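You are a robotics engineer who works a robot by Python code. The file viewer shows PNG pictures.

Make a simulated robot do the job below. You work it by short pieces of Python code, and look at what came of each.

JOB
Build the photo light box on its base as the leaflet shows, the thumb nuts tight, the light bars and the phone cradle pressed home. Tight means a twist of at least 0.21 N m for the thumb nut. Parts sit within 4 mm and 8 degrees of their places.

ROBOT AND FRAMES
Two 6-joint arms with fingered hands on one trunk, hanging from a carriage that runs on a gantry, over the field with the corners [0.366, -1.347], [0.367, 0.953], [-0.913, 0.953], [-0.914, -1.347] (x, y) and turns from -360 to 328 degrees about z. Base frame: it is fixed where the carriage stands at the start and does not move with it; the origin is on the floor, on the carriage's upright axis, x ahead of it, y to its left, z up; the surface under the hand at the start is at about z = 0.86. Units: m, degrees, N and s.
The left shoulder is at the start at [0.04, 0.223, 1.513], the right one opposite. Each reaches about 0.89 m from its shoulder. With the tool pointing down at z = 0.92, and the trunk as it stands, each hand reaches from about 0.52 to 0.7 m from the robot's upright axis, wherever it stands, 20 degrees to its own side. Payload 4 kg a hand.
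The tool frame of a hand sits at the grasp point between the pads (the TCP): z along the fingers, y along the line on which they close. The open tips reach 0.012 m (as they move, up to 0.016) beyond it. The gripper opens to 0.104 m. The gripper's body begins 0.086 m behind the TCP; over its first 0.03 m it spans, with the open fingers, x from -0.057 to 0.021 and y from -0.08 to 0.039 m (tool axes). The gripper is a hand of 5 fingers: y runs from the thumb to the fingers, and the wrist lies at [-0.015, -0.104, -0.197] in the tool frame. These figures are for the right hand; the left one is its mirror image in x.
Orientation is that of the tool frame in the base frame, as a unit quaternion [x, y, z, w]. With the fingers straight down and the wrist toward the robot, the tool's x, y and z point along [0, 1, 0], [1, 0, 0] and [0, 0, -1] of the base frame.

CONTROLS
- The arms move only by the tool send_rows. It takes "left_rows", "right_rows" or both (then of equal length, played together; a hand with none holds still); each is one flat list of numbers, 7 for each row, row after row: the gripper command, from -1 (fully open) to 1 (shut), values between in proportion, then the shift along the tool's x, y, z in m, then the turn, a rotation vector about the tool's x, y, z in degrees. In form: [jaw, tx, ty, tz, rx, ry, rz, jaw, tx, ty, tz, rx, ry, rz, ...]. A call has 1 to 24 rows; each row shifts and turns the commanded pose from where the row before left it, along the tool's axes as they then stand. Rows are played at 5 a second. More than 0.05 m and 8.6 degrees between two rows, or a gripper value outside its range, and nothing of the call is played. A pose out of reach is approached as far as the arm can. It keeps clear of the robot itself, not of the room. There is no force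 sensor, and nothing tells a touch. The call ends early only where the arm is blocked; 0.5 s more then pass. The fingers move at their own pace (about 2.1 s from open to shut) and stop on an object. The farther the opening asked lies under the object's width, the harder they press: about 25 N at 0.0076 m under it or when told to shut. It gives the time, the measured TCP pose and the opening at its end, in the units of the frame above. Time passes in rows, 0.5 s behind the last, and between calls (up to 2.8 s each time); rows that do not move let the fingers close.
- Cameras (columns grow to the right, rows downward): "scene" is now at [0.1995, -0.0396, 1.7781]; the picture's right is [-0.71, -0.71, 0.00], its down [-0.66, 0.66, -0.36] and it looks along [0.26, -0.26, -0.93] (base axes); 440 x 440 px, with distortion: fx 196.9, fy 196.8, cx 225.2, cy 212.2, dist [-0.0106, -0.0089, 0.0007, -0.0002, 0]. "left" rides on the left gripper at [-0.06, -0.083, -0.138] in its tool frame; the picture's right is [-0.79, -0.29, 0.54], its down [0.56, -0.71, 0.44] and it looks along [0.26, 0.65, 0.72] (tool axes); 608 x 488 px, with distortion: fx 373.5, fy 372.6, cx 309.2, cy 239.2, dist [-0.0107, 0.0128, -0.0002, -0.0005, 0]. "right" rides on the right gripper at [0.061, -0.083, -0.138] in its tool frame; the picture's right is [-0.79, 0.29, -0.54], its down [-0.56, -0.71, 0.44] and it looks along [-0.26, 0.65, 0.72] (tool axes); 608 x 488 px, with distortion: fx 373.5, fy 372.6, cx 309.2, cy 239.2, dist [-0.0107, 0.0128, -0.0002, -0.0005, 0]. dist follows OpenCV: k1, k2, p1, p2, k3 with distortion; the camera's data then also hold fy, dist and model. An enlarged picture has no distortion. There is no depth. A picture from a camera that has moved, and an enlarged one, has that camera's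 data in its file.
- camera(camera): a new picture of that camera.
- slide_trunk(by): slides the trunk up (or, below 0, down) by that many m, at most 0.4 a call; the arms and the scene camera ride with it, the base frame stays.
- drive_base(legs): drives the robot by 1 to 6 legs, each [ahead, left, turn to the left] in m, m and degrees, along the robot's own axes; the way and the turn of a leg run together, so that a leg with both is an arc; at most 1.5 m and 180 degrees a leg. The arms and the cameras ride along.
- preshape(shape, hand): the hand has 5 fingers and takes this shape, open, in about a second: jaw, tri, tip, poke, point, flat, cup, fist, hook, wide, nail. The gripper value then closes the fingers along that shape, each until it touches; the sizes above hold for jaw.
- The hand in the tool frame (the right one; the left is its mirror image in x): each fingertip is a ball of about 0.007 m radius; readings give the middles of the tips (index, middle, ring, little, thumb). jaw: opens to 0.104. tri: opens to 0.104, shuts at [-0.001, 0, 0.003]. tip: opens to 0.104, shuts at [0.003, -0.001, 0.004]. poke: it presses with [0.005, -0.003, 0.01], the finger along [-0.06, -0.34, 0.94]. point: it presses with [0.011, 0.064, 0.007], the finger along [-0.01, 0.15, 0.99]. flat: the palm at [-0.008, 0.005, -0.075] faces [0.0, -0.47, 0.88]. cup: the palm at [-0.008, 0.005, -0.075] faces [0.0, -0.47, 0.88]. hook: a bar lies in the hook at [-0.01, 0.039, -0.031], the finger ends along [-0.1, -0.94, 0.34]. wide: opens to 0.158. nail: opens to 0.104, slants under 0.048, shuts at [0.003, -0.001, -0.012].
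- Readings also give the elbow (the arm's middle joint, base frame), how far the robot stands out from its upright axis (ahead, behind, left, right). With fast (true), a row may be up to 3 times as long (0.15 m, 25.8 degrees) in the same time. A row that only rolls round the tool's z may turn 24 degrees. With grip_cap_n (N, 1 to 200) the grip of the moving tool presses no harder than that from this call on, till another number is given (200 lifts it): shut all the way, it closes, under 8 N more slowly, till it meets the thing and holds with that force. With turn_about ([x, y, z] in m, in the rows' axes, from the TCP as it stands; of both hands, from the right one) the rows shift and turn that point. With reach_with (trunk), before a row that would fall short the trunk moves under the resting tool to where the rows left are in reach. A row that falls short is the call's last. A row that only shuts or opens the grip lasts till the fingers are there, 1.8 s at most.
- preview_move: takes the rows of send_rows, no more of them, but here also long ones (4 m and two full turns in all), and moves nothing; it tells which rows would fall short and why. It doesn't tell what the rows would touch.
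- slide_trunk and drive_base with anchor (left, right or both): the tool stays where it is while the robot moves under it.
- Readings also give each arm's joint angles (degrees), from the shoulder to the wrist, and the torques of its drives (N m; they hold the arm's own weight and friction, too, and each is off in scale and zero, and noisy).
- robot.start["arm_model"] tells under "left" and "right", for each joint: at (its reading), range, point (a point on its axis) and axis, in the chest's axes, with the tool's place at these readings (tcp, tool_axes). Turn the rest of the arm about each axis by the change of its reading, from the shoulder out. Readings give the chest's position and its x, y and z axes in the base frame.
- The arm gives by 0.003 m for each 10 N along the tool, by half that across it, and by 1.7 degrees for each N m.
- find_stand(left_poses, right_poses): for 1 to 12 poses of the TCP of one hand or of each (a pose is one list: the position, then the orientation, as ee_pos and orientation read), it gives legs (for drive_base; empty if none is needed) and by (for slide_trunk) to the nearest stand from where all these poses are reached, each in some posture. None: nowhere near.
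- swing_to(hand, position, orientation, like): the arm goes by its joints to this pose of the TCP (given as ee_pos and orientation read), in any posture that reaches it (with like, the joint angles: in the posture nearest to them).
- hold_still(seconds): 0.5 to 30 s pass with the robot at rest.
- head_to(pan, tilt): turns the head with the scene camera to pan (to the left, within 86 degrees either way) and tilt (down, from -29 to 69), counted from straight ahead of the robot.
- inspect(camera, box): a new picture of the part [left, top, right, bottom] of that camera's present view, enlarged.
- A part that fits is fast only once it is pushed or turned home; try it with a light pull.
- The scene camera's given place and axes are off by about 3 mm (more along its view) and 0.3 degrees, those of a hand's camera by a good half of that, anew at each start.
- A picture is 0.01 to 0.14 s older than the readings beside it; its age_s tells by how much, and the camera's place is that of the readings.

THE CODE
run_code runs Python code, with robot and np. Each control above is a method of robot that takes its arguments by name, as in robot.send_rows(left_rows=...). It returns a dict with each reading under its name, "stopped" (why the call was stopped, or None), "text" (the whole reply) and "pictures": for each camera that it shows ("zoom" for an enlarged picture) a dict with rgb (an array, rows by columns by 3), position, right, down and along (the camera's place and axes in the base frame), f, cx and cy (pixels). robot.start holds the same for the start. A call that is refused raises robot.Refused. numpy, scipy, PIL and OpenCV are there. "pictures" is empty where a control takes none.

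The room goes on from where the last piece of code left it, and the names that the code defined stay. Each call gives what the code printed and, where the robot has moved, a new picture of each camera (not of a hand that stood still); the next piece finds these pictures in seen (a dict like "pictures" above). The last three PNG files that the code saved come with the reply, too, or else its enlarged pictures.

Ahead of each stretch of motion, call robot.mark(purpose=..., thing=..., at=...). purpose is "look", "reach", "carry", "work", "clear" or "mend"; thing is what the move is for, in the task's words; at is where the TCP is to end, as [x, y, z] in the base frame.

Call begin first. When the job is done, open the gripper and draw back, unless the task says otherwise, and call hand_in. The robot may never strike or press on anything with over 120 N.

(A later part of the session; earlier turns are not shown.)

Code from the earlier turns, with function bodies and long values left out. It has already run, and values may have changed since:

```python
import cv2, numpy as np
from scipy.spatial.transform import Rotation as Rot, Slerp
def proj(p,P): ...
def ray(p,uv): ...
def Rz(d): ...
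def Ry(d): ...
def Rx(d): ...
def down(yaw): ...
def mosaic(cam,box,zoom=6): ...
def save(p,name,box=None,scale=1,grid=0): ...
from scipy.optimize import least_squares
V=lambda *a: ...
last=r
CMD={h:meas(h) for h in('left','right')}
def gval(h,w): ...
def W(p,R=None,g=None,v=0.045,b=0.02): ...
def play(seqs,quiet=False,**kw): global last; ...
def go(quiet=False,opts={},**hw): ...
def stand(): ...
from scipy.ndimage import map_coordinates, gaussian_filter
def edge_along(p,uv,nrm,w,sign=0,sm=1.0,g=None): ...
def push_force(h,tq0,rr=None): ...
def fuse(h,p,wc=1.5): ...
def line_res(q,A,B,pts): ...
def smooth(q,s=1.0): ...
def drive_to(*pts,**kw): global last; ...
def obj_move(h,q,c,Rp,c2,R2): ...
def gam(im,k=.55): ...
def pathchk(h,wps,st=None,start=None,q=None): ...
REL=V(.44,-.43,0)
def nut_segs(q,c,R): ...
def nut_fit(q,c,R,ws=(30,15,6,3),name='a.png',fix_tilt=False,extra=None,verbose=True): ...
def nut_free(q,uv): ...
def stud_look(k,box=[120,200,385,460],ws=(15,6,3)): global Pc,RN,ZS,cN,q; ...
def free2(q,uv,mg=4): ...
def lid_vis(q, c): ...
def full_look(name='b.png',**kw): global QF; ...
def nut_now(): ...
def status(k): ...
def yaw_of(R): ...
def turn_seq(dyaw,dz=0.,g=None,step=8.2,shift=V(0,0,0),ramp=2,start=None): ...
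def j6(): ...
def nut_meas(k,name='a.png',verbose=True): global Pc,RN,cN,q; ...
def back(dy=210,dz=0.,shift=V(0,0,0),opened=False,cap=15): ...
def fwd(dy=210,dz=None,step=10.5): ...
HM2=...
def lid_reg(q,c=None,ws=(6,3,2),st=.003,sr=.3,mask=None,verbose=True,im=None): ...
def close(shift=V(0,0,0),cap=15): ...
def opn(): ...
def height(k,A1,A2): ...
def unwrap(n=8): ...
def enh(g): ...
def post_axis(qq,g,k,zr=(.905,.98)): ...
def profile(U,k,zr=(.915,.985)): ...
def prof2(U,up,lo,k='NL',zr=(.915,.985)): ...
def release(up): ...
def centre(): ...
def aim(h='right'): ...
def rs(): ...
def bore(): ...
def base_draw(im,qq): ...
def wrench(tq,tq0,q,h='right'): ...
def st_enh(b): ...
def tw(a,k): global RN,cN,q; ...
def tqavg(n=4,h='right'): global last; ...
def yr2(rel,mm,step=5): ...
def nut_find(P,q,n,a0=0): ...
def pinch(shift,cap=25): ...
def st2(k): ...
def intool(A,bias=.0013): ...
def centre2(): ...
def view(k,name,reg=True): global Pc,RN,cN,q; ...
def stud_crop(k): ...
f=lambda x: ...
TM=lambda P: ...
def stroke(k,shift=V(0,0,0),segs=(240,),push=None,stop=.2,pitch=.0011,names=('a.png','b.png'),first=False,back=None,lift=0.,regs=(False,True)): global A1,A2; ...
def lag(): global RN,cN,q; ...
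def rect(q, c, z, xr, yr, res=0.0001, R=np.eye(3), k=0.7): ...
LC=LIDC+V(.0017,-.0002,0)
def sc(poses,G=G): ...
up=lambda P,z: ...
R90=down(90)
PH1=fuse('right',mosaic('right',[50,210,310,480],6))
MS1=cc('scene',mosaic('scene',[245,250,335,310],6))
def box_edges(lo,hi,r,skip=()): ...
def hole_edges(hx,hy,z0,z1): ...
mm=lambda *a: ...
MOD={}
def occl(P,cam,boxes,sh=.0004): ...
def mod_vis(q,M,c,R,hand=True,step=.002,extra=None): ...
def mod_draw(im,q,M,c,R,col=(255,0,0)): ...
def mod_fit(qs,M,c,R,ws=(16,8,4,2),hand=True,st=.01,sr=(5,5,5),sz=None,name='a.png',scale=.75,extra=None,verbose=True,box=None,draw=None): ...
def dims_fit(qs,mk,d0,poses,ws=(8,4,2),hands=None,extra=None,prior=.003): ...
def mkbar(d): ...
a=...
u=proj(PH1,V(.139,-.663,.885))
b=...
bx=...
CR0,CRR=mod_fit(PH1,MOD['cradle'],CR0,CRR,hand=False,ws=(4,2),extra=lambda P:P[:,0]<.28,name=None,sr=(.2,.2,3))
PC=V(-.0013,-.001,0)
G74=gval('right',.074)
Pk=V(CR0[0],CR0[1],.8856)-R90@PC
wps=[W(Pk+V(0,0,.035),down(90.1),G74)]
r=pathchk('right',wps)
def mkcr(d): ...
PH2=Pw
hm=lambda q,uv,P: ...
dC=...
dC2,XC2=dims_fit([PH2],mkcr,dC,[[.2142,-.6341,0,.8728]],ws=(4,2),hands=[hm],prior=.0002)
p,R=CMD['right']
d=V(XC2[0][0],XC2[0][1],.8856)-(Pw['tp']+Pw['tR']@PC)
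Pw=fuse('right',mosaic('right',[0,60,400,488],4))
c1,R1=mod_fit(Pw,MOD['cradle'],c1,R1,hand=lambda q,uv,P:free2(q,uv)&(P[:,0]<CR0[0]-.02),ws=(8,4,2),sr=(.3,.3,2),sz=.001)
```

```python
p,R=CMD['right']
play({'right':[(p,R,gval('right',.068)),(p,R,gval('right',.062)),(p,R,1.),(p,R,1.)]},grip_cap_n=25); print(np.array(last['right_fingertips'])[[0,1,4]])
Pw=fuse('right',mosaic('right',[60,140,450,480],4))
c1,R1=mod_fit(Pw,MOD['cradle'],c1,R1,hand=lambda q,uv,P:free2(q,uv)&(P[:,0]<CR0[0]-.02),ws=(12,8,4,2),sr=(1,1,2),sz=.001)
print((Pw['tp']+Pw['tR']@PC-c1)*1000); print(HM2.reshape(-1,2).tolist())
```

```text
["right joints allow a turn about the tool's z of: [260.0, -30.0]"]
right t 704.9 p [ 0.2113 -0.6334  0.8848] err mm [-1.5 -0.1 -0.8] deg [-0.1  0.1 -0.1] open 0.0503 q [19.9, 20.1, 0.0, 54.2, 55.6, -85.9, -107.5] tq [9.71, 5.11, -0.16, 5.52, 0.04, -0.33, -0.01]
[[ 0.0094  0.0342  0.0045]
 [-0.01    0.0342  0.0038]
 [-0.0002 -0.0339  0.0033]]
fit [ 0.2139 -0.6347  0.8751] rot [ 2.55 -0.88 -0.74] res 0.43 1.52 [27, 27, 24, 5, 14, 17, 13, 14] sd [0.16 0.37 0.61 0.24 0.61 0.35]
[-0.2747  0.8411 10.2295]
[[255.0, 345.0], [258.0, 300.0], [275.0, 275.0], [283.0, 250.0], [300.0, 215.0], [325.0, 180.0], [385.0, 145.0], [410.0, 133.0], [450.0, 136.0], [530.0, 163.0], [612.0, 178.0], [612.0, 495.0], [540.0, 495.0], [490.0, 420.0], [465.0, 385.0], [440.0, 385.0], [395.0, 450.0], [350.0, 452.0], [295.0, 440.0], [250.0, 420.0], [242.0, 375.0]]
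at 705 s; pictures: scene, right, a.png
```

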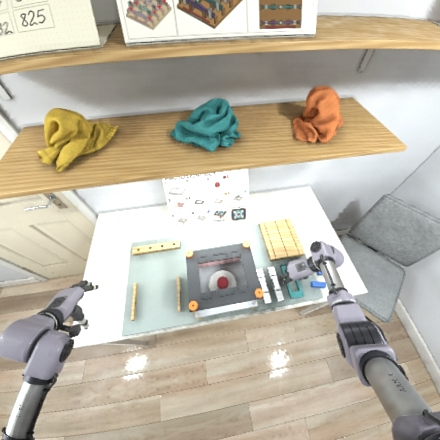

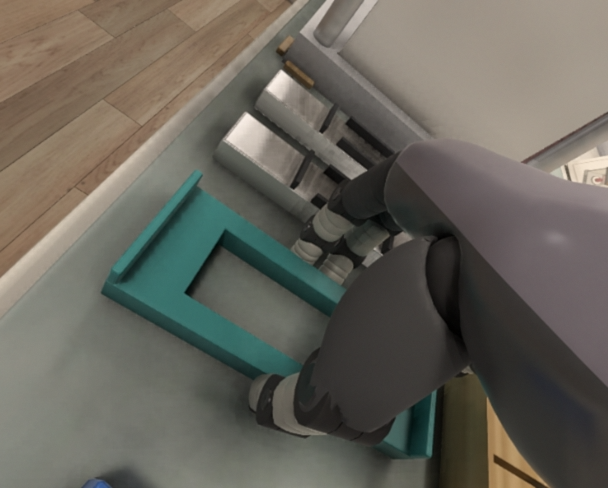

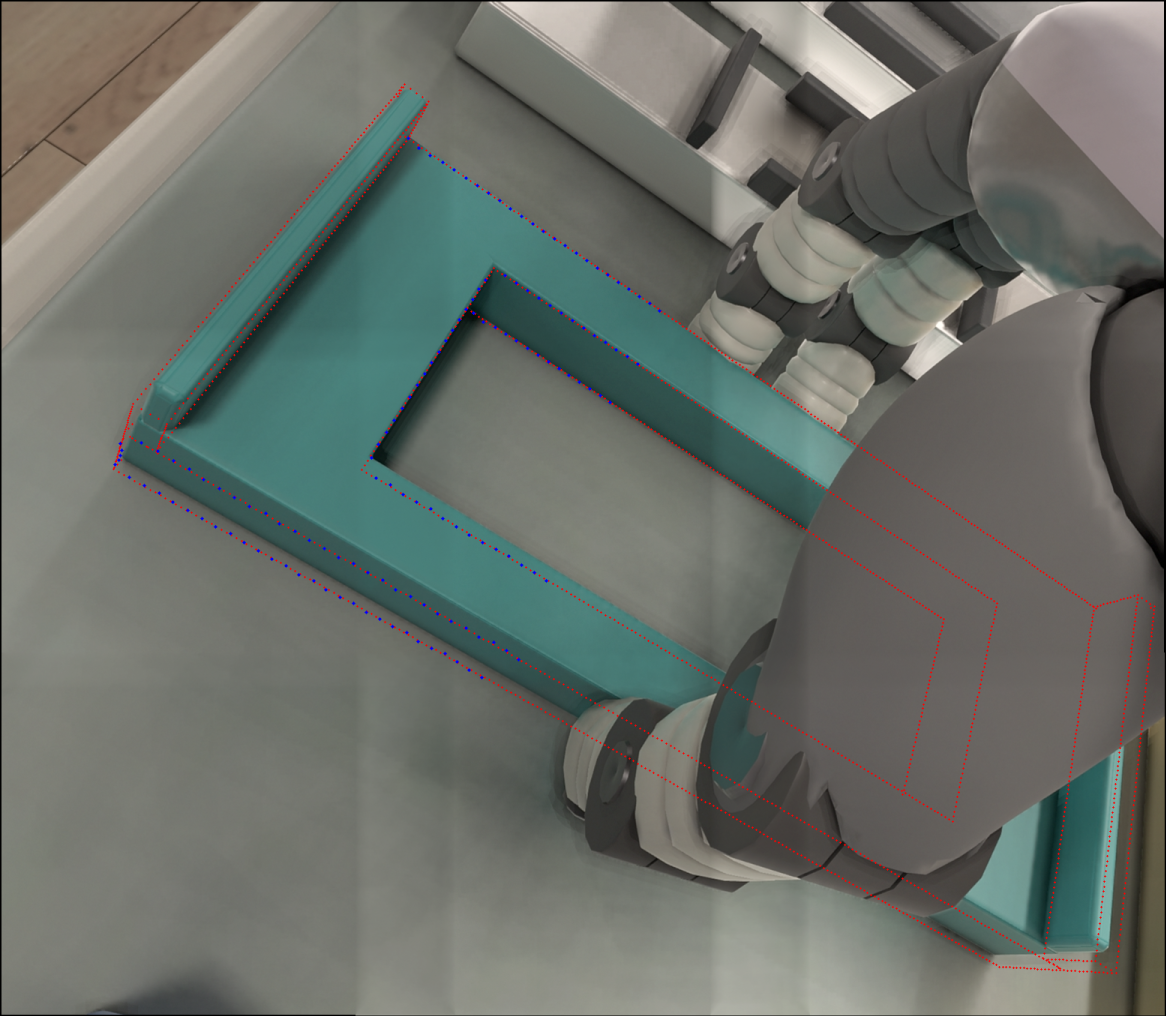

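```python
def mkmask(poly,mg=3):
    poly=np.array(poly,np.float32).reshape(-1,1,2)
    def hm(q,uv,P=None):
        d=ray(q,uv); u=373.5*(d@q['right'])/(d@q['along'])+309.2; v=372.6*(d@q['down'])/(d@q['along'])+239.2
        return np.array([cv2.pointPolygonTest(poly,(float(a),float(b)),True)<-mg for a,b in zip(u,v)])
    hm.poly=poly; return hm
HC=mkmask([(288,252),(300,225),(322,200),(333,182),(383,155),(410,136),(450,137),(530,162),(612,178),(612,495),(545,495),(490,420),(465,376),(440,392),(398,420),(392,440),(372,450),(345,442),(325,438),(300,441),(270,432),(255,424),(245,400),(252,374),(270,369),(297,367),(304,352),(317,345),(328,315),(340,292)])
def gradim(q,s=1.5):
    g=smooth(q); G=np.sqrt(sum(np.gradient(a,axis=0)**2+np.gradient(a,axis=1)**2 for a in [gaussian_filter(np.log(b+8),1.) for b in g])); return gaussian_filter(np.sqrt(G),s)
def coarse(q,M,c,R,hand,rng=.004,ang=2,dzs=(0,),extra=None,tilts=((0,0),)):
    G=gradim(q,2.5); P=np.vstack([p for A,B,p in mod_vis(q,M,c,R,hand,step=.003,extra=extra)]); best=(-1,)
    D=np.array([[x,y,dz] for x in np.arange(-rng,rng+1e-5,.0004) for y in np.arange(-rng,rng+1e-5,.0004) for dz in dzs])
    for tx,ty in tilts:
      for a in np.arange(-ang,ang+.01,.4):
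        R2=Rx(tx)@Ry(ty)@Rz(a)@R; Pr=c+P@R2.T; uv=proj(q,(Pr[None]+D[:,None]).reshape(-1,3)); v=map_coordinates(G,[uv[:,1],uv[:,0]],order=1,mode='nearest').reshape(len(D),-1).mean(1); i=np.argmax(v)
        if v[i]>best[0]: best=(v[i],c+D[i],R2)
    return best[1],best[2]
c1,R1=coarse(Pw,MOD['cradle'],V(.214,-.6345,.8728),np.eye(3),HC); print(c1,Rot.from_matrix(R1).as_rotvec(degrees=True))
c1,R1=mod_fit(Pw,MOD['cradle'],c1,R1,hand=HC,ws=(6,4,2),sr=(2,2,2),sz=.003)
print((Pw['tp']+Pw['tR']@PC-c1)*1000)
```

```text
[ 0.2136 -0.6329  0.8728] [ 0.   0.  -0.4]
fit [ 0.2138 -0.6331  0.8732] rot [-0.09 -0.11 -0.64] res 0.25 0.74 [37, 39, 25, 5, 5, 26, 17, 30, 33] sd [0.06 0.08 0.15 0.12 0.15 0.07]
[-0.1724 -0.7995 12.0768]
at 705 s; pictures: a.png
```

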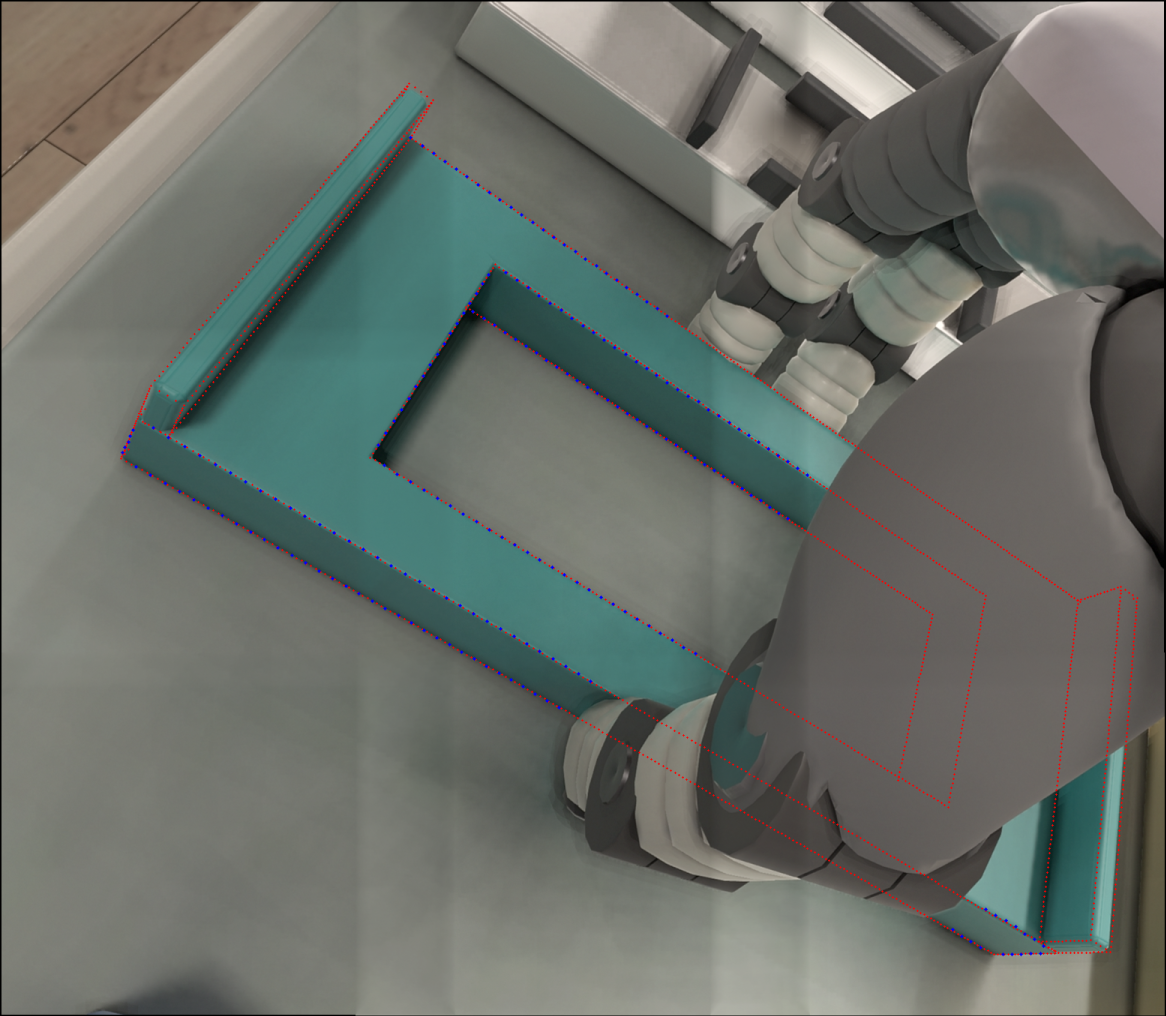

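```python
OH={}
def hold_set(q,c,R): OH['c']=q['tR'].T@(c-q['tp']); OH['R']=q['tR'].T@R
def hold_fit(q,M,hand,name='a.png',rng=.003,ang=1.6,tilts=((0,0),),**kw):
    c,R=q['tp']+q['tR']@OH['c'],q['tR']@OH['R']
    if rng: c,R=coarse(q,M,c,R,hand,rng=rng,ang=ang,tilts=tilts)
    c,R=mod_fit(q,M,c,R,hand=hand,ws=(8,5,3,2),sr=(3,3,3),st=.003,name=name,**kw); hold_set(q,c,R)
    print('  in tool mm',(OH['c']*1000).round(1),'rot vs hand',Rot.from_matrix(R90@OH['R']).as_rotvec(degrees=True).round(2)); return c,R
hold_set(Pw,c1,R1); print(OH['c'])
robot.mark(purpose='carry',thing='phone cradle',at=[float(LC[0]),float(LC[1]),1.068])
rs(); p,R=CMD['right']
wps=[W(p+V(0,0,.025),R,v=.012,b=.012),W((LC[0]-.0015,p[1],1.103),down(90.9))]
r=pathchk('right',wps); print(r); assert r[1][0][0]>.02 and r[2]>.3
go(right=wps)
Pw=fuse('right',mosaic('right',[60,140,450,480],4)); c1,R1=hold_fit(Pw,MOD['cradle'],HC,tilts=((0,0),(0,2),(0,-2),(2,0),(-2,0)))
```

```text
[-0.0015 -0.0002  0.0121]
(9, ((0.084, 'palm', 'rack'), array([ 0.212, -0.633,  0.894])), 0.57)
["right joints allow a turn about the tool's z of: [200.0, -10.0]"]
right t 707.2 p [ 0.2416 -0.6315  1.1033] err mm [0.5 1.8 0.3] deg [ 0.1 -0.2  0.1] open 0.047 q [18.4, 32.2, 0.0, 94.0, 71.8, -106.1, -75.5] tq [9.53, 6.35, -0.43, 6.03, 0.06, 0.2, 0.08]
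fit [ 0.243  -0.6326  1.0912] rot [ 0.24 -0.38  0.48] res 0.25 0.77 [37, 39, 25, 5, 5, 26, 17, 30, 33] sd [0.08 0.1  0.17 0.13 0.19 0.08]
  in tool mm [-1.8 -0.2 12.2] rot vs hand [ 0.2  -0.28 -0.48]
at 707 s; pictures: scene, right, a.png
```

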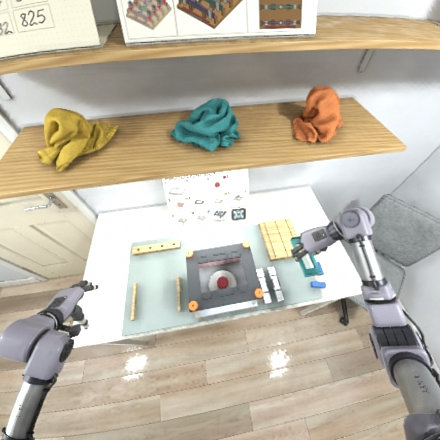

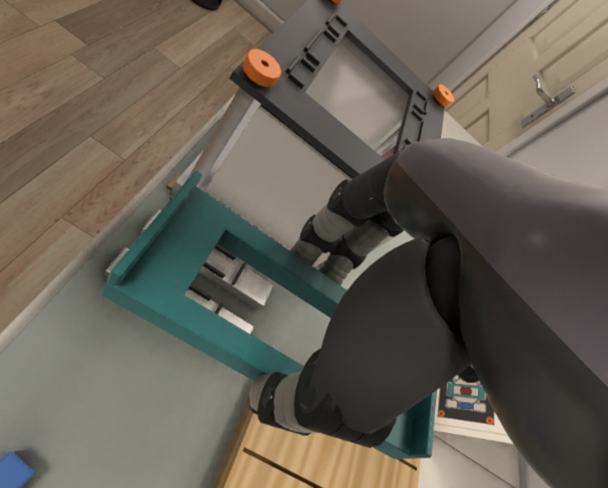

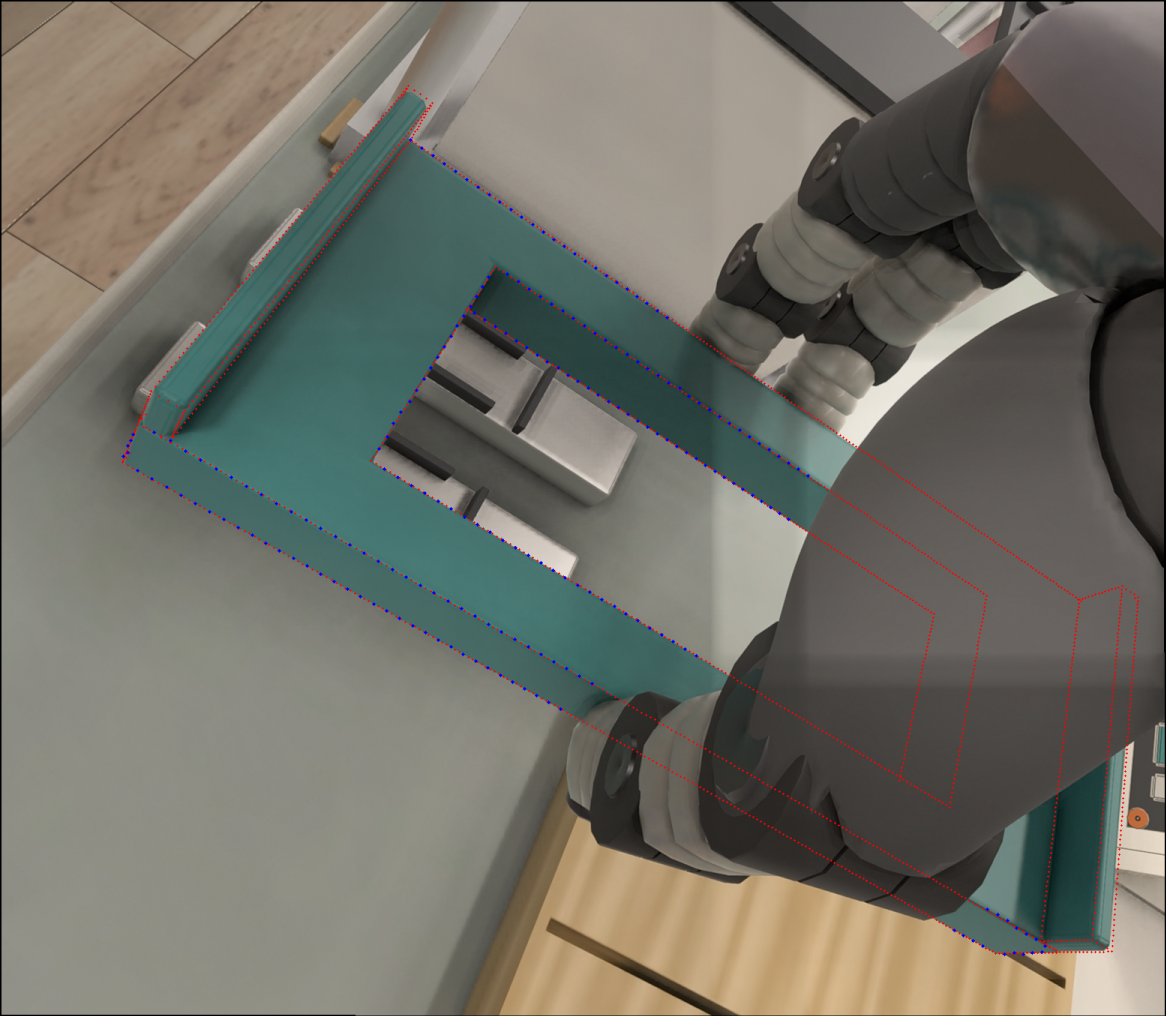

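```python
ribs=[]
for yc,hw in((0,29.7),(66,15.7),(-66,15.7)):
    for s in(-1,1):
        ribs.append((mm(min(s*75.7,s*79.7),yc-hw+.7,0),mm(max(s*75.7,s*79.7),yc+hw-.7,5)))
        for t in(-1,1): ribs.append((mm(min(s*59,s*75),min(yc+t*hw,yc+t*(hw+4)),0),mm(max(s*59,s*75),max(yc+t*hw,yc+t*(hw+4)),5)))
frame=[(mm(-110,-130,-8),mm(110,-85,0)),(mm(-110,85,-8),mm(110,130,0)),(mm(-110,-130,-8),mm(-55,130,0)),(mm(55,-130,-8),mm(110,130,0))]
nuts=[(mm(sx*95-15,sy*115-15,0),mm(sx*95+15,sy*115+15,16)) for sx in(-1,1) for sy in(-1,1)]
MOD['lid']=dict(boxes=frame+ribs+nuts,edges=box_edges(mm(-110,-130,-8),mm(110,130,0),0)+hole_edges(.055,.085,-.008,0),draw=sum([box_edges(*b,0) for b in ribs],[]))
PLACED=[]
def blocked(parts,hand):
    def f(q,uv,P):
        ok=hand(q,uv,P)
        for M,c,R in parts: ok&=~occl((P-c)@R,R.T@(q['position']-c),M['boxes'],sh=-.0012)
        return ok
    return f
LP=dict(c=LC.copy(),R=Rz(.35))
def seat_look(M,hand,seat,name='a.png',box=[0,0,460,488],rng=.003,lrng=.004,tilts=((0,0),)):
    global Pw,c1,R1,REL
    Pw=fuse('right',mosaic('right',box,4)); c1,R1=hold_fit(Pw,M,hand,name=None,rng=rng,tilts=tilts)
    hm=blocked([(M,c1,R1)]+[(m,LP['c']+LP['R']@c,LP['R']@R) for m,c,R in PLACED],hand)
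    c,R=coarse(Pw,MOD['lid'],LP['c'],LP['R'],hm,rng=lrng,ang=.8)
    c,R=mod_fit(Pw,MOD['lid'],c,R,hand=hm,ws=(6,4,2),sr=(.3,.3,1),sz=.001,name=name,draw=lambda im:mod_draw(im,Pw,M,c1,R1,(255,255,0)),scale=.75); LP['c'],LP['R']=c,R
    d=R.T@(c1-c)-seat; a=Rot.from_matrix(R.T@R1).as_rotvec(degrees=True); REL=(d,a)
    print('== part off seat mm',(d*1000).round(2),'deg',a.round(2),'| tq',last['right_joint torques']); return d,a
drive_to(stand()[:2]+V(0,LC[1]-c1[1])); rs()
d,a=seat_look(MOD['cradle'],HC,V(0,0,0))
```

```text
stand [-0.2188  0.0292  0.2349  1.5129]
left [0.1948 0.432  1.0996]
right [ 0.2397 -0.3236  1.1032]
fit [ 0.2414 -0.324   1.0909] rot [ 0.32 -0.28 -0.61] res 0.48 2.02 [37, 39, 25, 5, 5, 27, 17, 30, 33] sd [0.07 0.1  0.17 0.14 0.18 0.07]
  in tool mm [-1.1 -0.4 12.2] rot vs hand [ 0.21 -0.13 -1.64]
fit [ 0.2419 -0.3189  1.0557] rot [0.01 0.17 0.4 ] res 0.03 0.28 [41, 69, 5, 23, 10, 25, 10] sd [0.08 0.24 0.1  0.09 0.13 0.05]
== part off seat mm [-0.65 -5.17 35.19] deg [ 0.3  -0.46 -1.02] | tq [9.63, 6.06, -0.3, 6.07, 0.06, 0.27, 0.04]
at 709 s; pictures: scene, right, left, a.png
```

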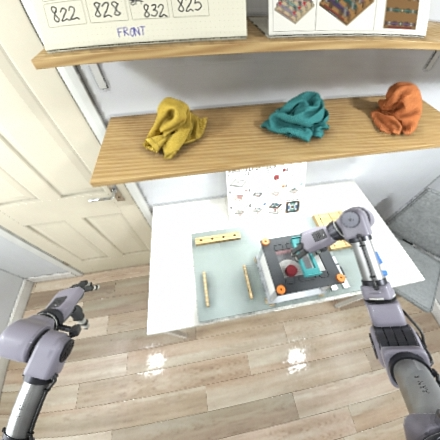

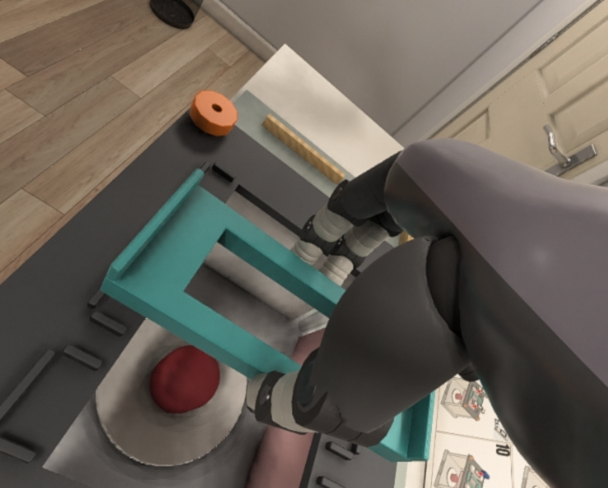

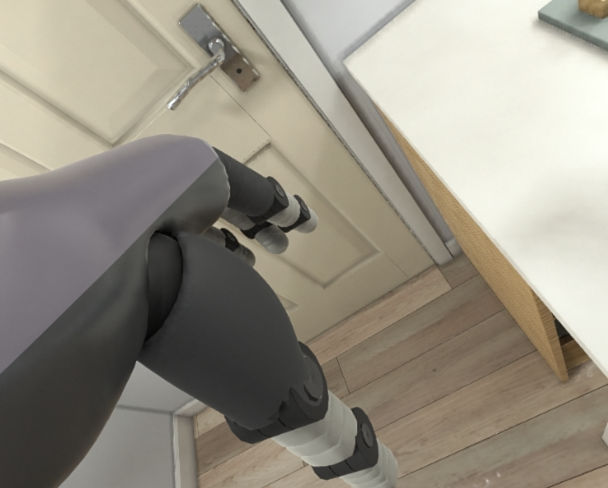

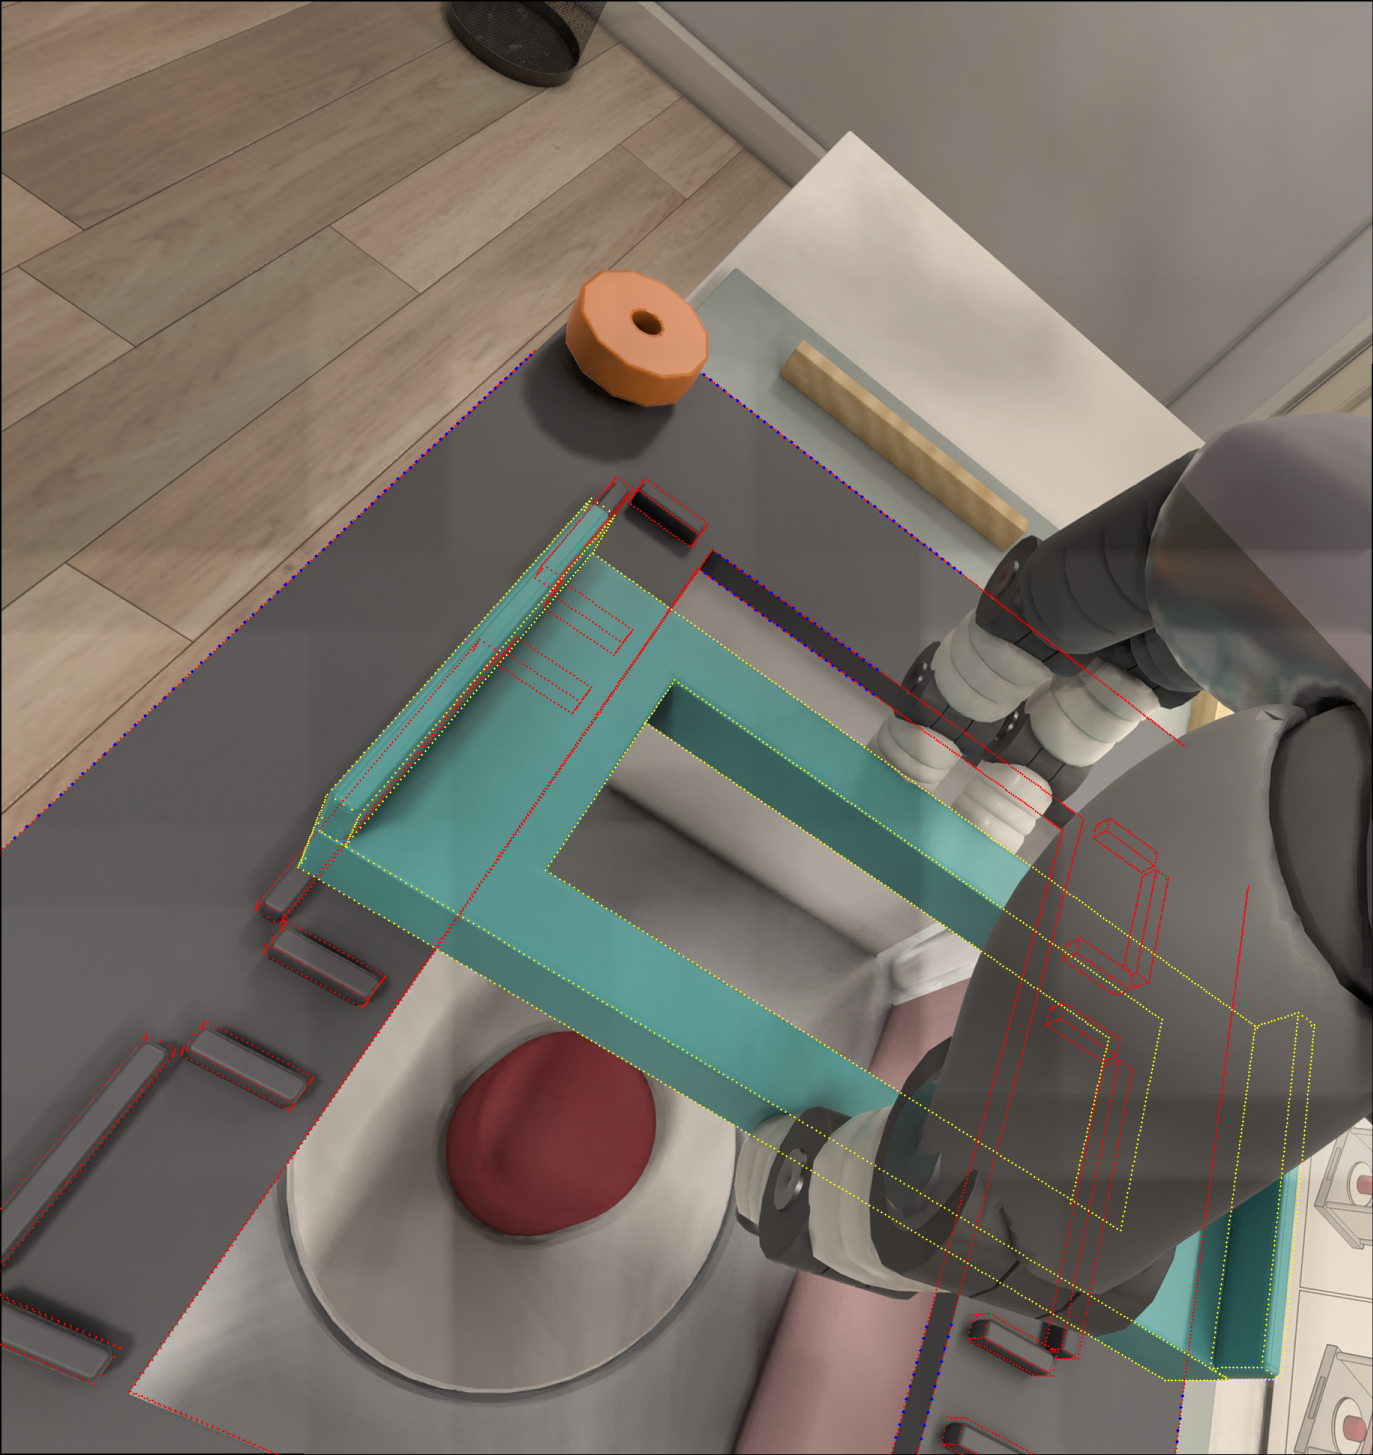

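```python
print(np.array(last['right_fingertips'])[[0,1,4]],last['right_gripper'] if 'right_gripper' in last else [k for k in last.keys()])
d,a=seat_look(MOD['cradle'],HC,V(0,0,0),name=None)
c1,R1=hold_fit(Pw,MOD['cradle'],HC,rng=0)
```

```text
[[ 0.0094  0.0342  0.0045]
 [-0.0104  0.0331  0.0038]
 [ 0.0013 -0.0333  0.0028]] ['stopped', 'text', 'clock', 'left_ee_pos', 'left_orientation', 'left_opening', 'left_shape', 'left_fingertips', 'left_joint angles', 'left_joint torques', 'left_elbow', 'right_ee_pos', 'right_orientation', 'right_opening', 'right_shape', 'right_fingertips', 'right_joint angles', 'right_joint torques', 'right_elbow', 'trunk travel left (down, up)', 'robot x, y, heading', 'stands out', 'chest position', 'chest axes', 'head pan, tilt', 'pictures']
fit [ 0.2414 -0.324   1.0909] rot [ 0.32 -0.26 -0.6 ] res 0.47 2.01 [37, 39, 25, 5, 5, 27, 17, 30, 33] sd [0.08 0.1  0.18 0.14 0.19 0.08]
  in tool mm [-1.1 -0.4 12.2] rot vs hand [ 0.22 -0.11 -1.62]
fit [ 0.2419 -0.3189  1.0557] rot [0.   0.19 0.41] res 0.03 0.28 [41, 69, 5, 23, 10, 25, 10] sd [0.07 0.23 0.1  0.09 0.12 0.04]
== part off seat mm [-0.68 -5.16 35.17] deg [ 0.31 -0.46 -1.01] | tq [9.63, 6.06, -0.3, 6.07, 0.06, 0.27, 0.04]
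fit [ 0.2414 -0.324   1.0909] rot [ 0.32 -0.25 -0.6 ] res 0.46 2.05 [37, 39, 25, 5, 5, 27, 17, 30, 33] sd [0.07 0.1  0.18 0.14 0.19 0.08]
  in tool mm [-1.1 -0.4 12.2] rot vs hand [ 0.21 -0.09 -1.62]
at 709 s; pictures: a.png
```

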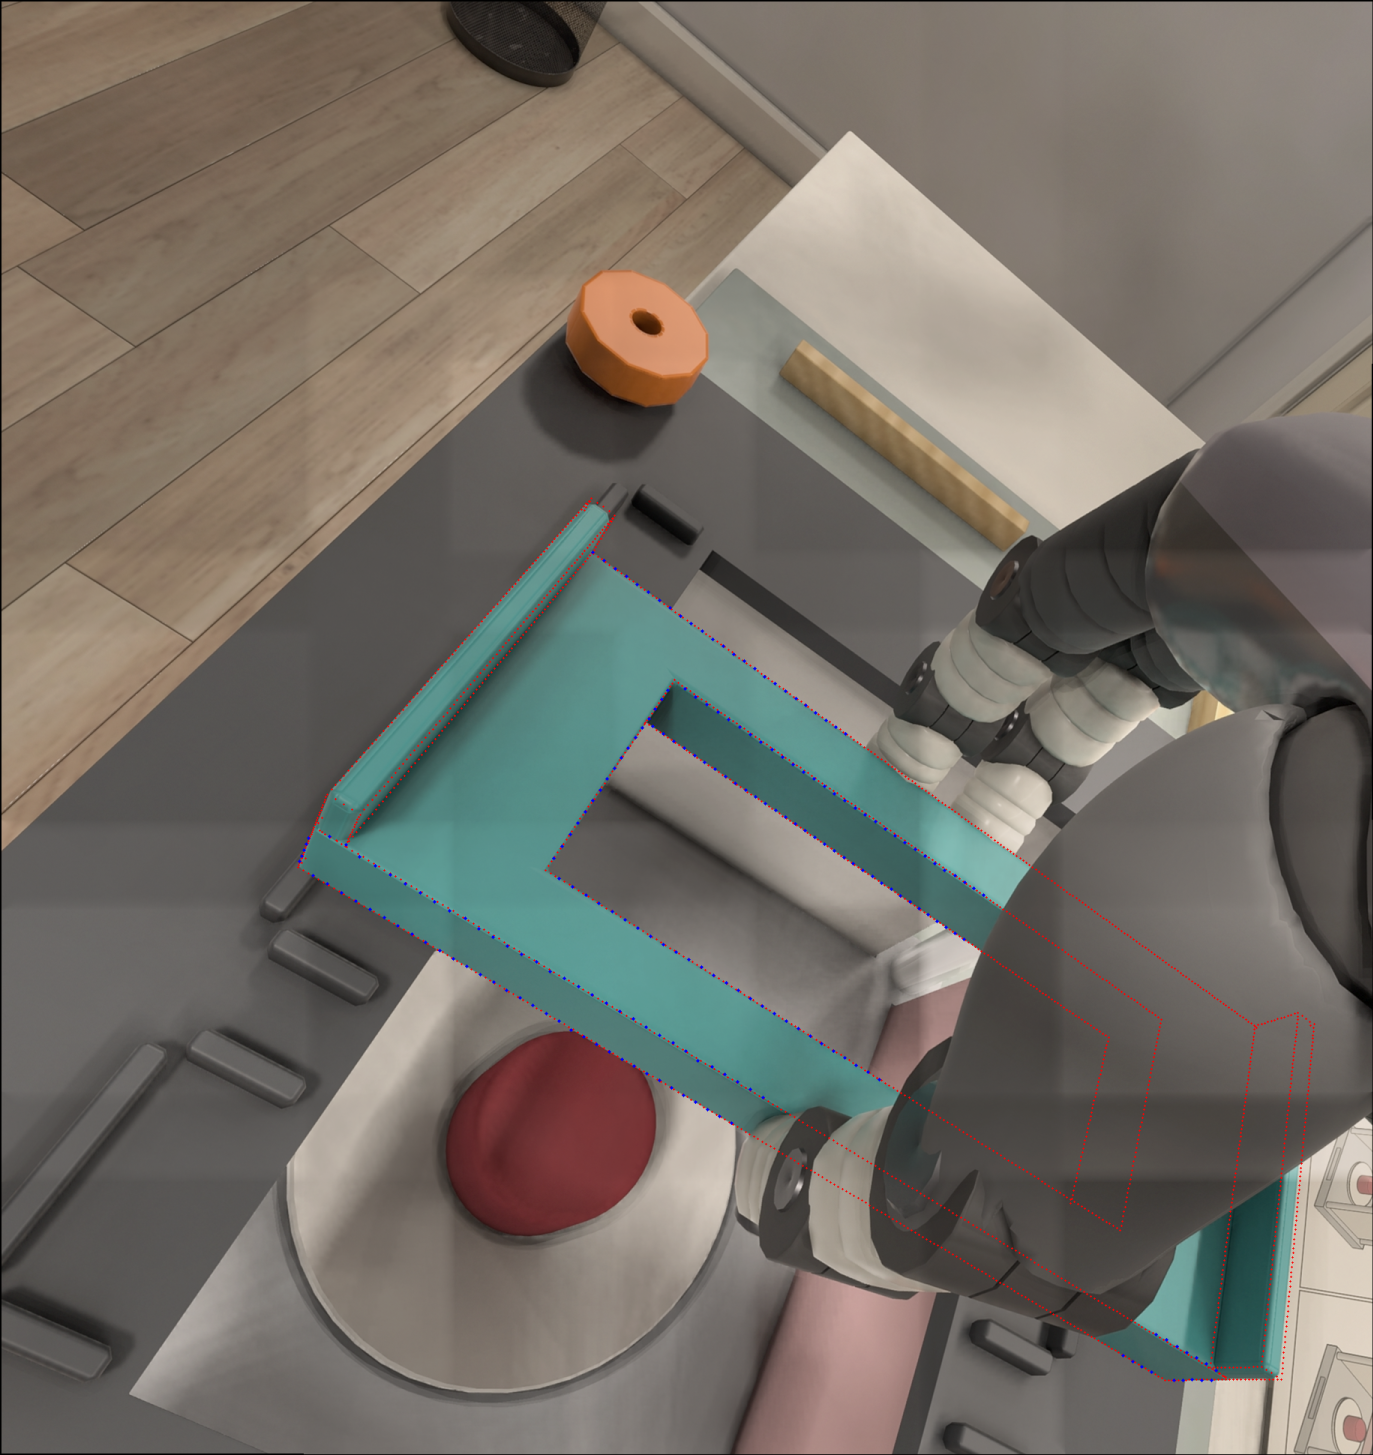

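```python
def to_seat(seat,h,v=.008,gain=1.,tilt=.7,via=None):
    d,a=REL; tgt=LP['c']+LP['R']@(seat+V(d[0]*(1-gain),d[1]*(1-gain),h)); Rt=LP['R']@Rot.from_rotvec(a*V(1-tilt,1-tilt,1-gain),degrees=True).as_matrix()
    p,R=obj_move('right',Pw,c1,R1,tgt,Rt); w=[W(p,R,v=v)]
    if via is not None: w=[W(p+V(0,0,via-h),R,v=v,b=0)]+w
    go(right=w)
to_seat(V(0,0,0),.0078)
d,a=seat_look(MOD['cradle'],HC,V(0,0,0))
```

```text
["right joints allow a turn about the tool's z of: [200.0, -10.0]"]
right t 711.2 p [ 0.2414 -0.3188  1.0766] err mm [-0.1 -0.2  1.1] deg [-0.1 -0.3  0.1] open 0.0469 q [18.3, 29.1, 0.0, 90.3, 67.5, -105.7, -79.9] tq [9.77, 5.99, -0.22, 6.28, 0.06, 0.16, -0.01]
fit [ 0.2431 -0.3186  1.0634] rot [0.13 0.02 1.58] res 0.53 1.97 [37, 38, 25, 5, 5, 26, 17, 30, 33] sd [0.07 0.11 0.22 0.21 0.18 0.07]
  in tool mm [-1.8 -0.2 12.4] rot vs hand [ 0.36 -0.   -0.44]
fit [ 0.2422 -0.3189  1.0556] rot [0.09 0.25 0.38] res 0.2 0.31 [39, 66, 5, 21, 8, 21, 9] sd [0.08 0.24 0.08 0.08 0.11 0.04]
== part off seat mm [0.84 0.29 7.87] deg [ 0.04 -0.23  1.2 ] | tq [9.77, 5.99, -0.22, 6.28, 0.06, 0.16, -0.01]
at 711 s; pictures: scene, right, a.png
```

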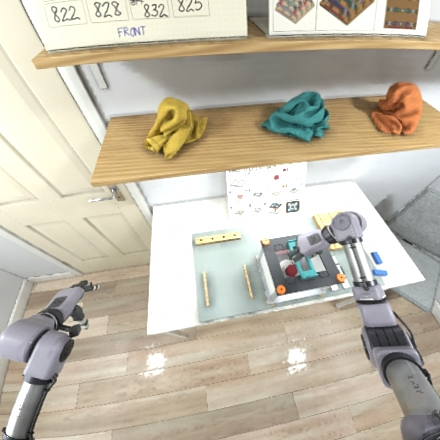

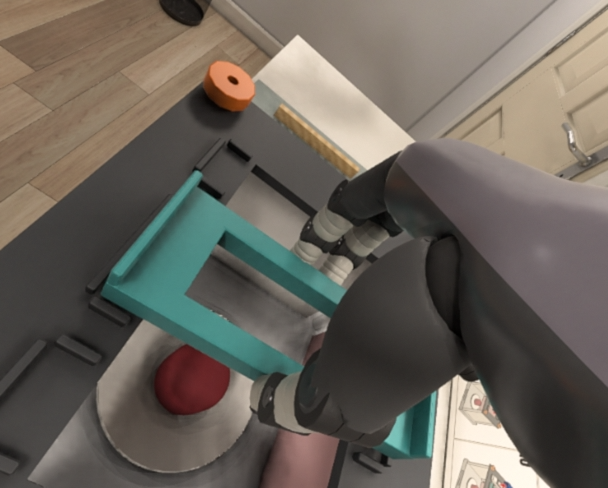

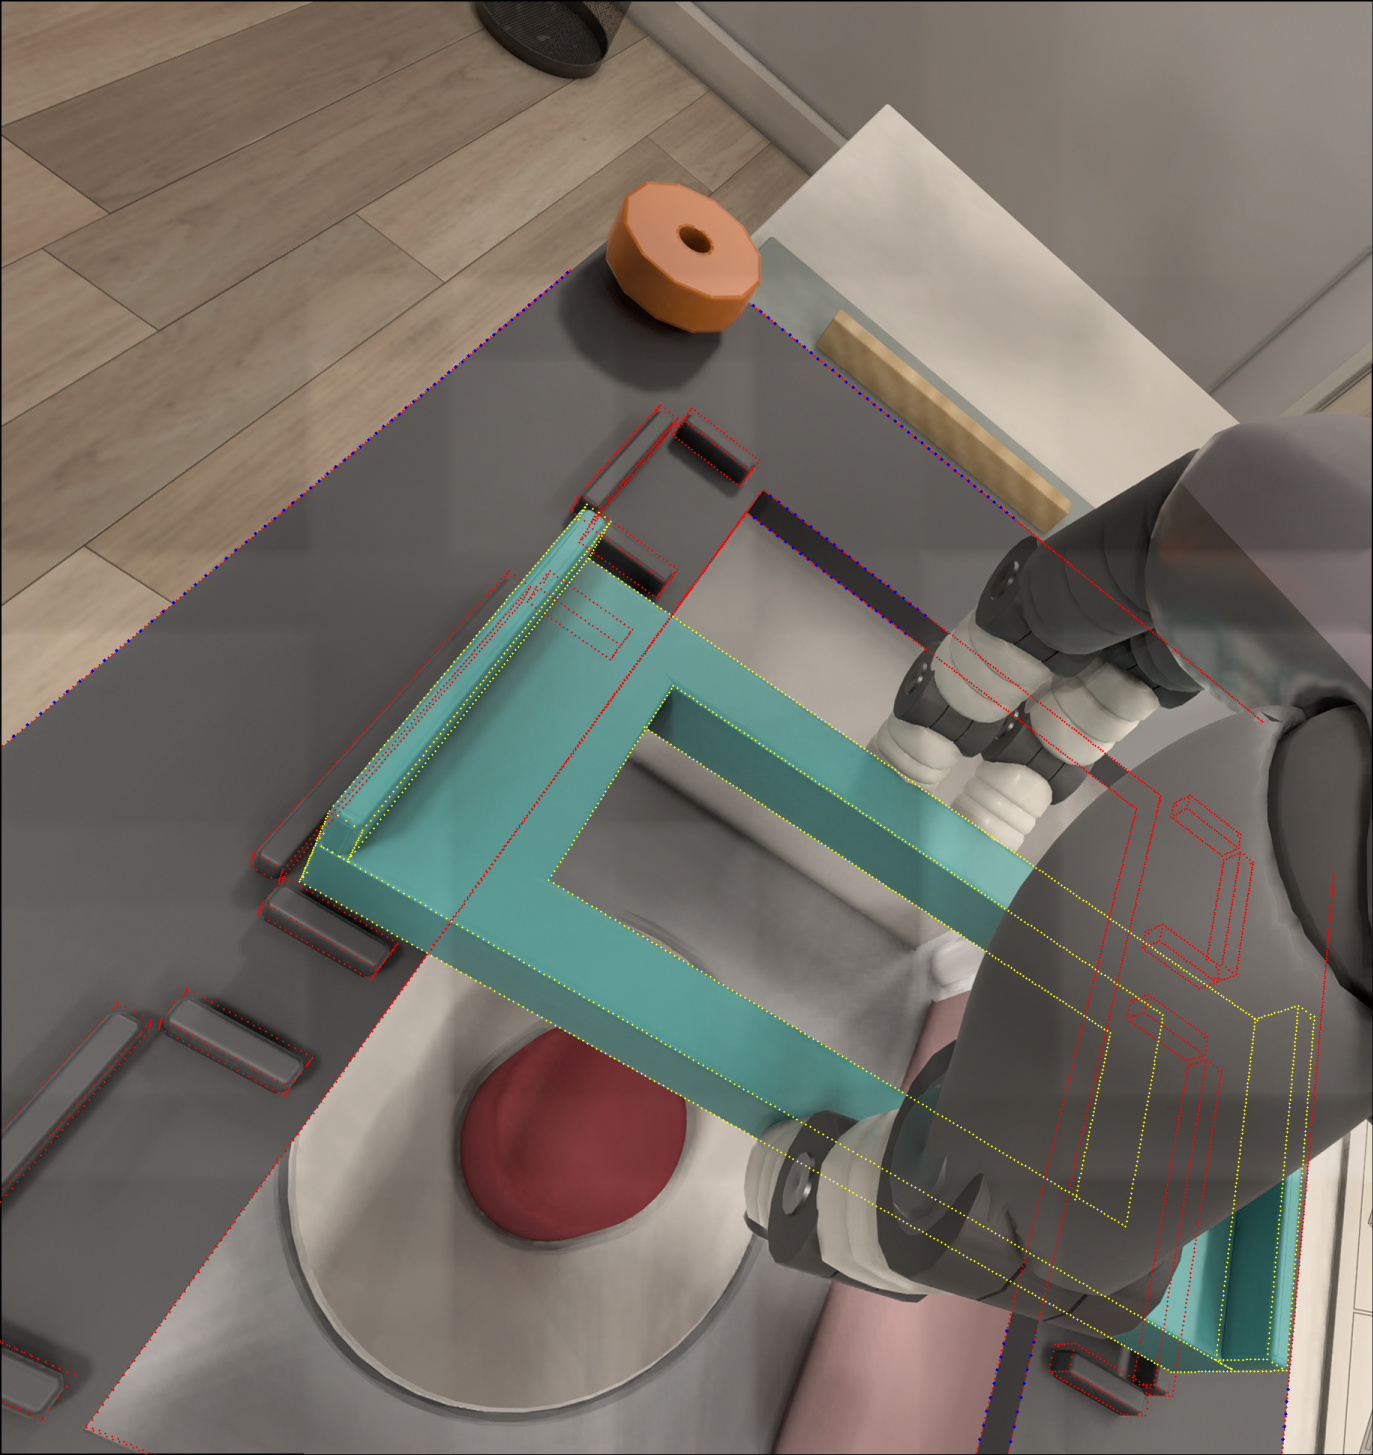

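```python
tq0=np.array(last['right_joint torques'])
to_seat(V(0,0,0),.0028,v=.002,gain=.75,via=.0065)
d,a=seat_look(MOD['cradle'],HC,V(0,0,0)); print(push_force('right',tq0))
```

```text
["right joints allow a turn about the tool's z of: [200.0, -10.0]"]
right t 712.6 p [ 0.2411 -0.3201  1.071 ] err mm [ 0.2 -1.3  0.5] deg [-0.1 -0.1 -0.1] open 0.045 q [18.1, 29.1, 0.0, 89.8, 67.3, -105.0, -79.6] tq [8.68, 5.83, -0.27, 5.62, -0.13, 0.3, 0.01]
fit [ 0.2423 -0.321   1.0586] rot [ 0.12 -1.88 -0.71] res 0.47 2.11 [39, 39, 26, 5, 5, 27, 30, 33] sd [0.09 0.11 0.19 0.15 0.22 0.1 ]
  in tool mm [-1.4 -1.7 12.3] rot vs hand [ 0.3  -2.17 -1.73]
fit [ 0.2422 -0.3189  1.0549] rot [0.08 0.11 0.37] res 0.23 0.39 [41, 66, 24, 22, 7, 22, 9] sd [0.07 0.23 0.08 0.07 0.08 0.04]
== part off seat mm [ 0.16 -2.1   3.7 ] deg [ 0.03 -1.99 -1.08] | tq [8.68, 5.83, -0.27, 5.62, -0.13, 0.3, 0.01]
2.595081402326919
at 713 s; pictures: scene, right, a.png
```

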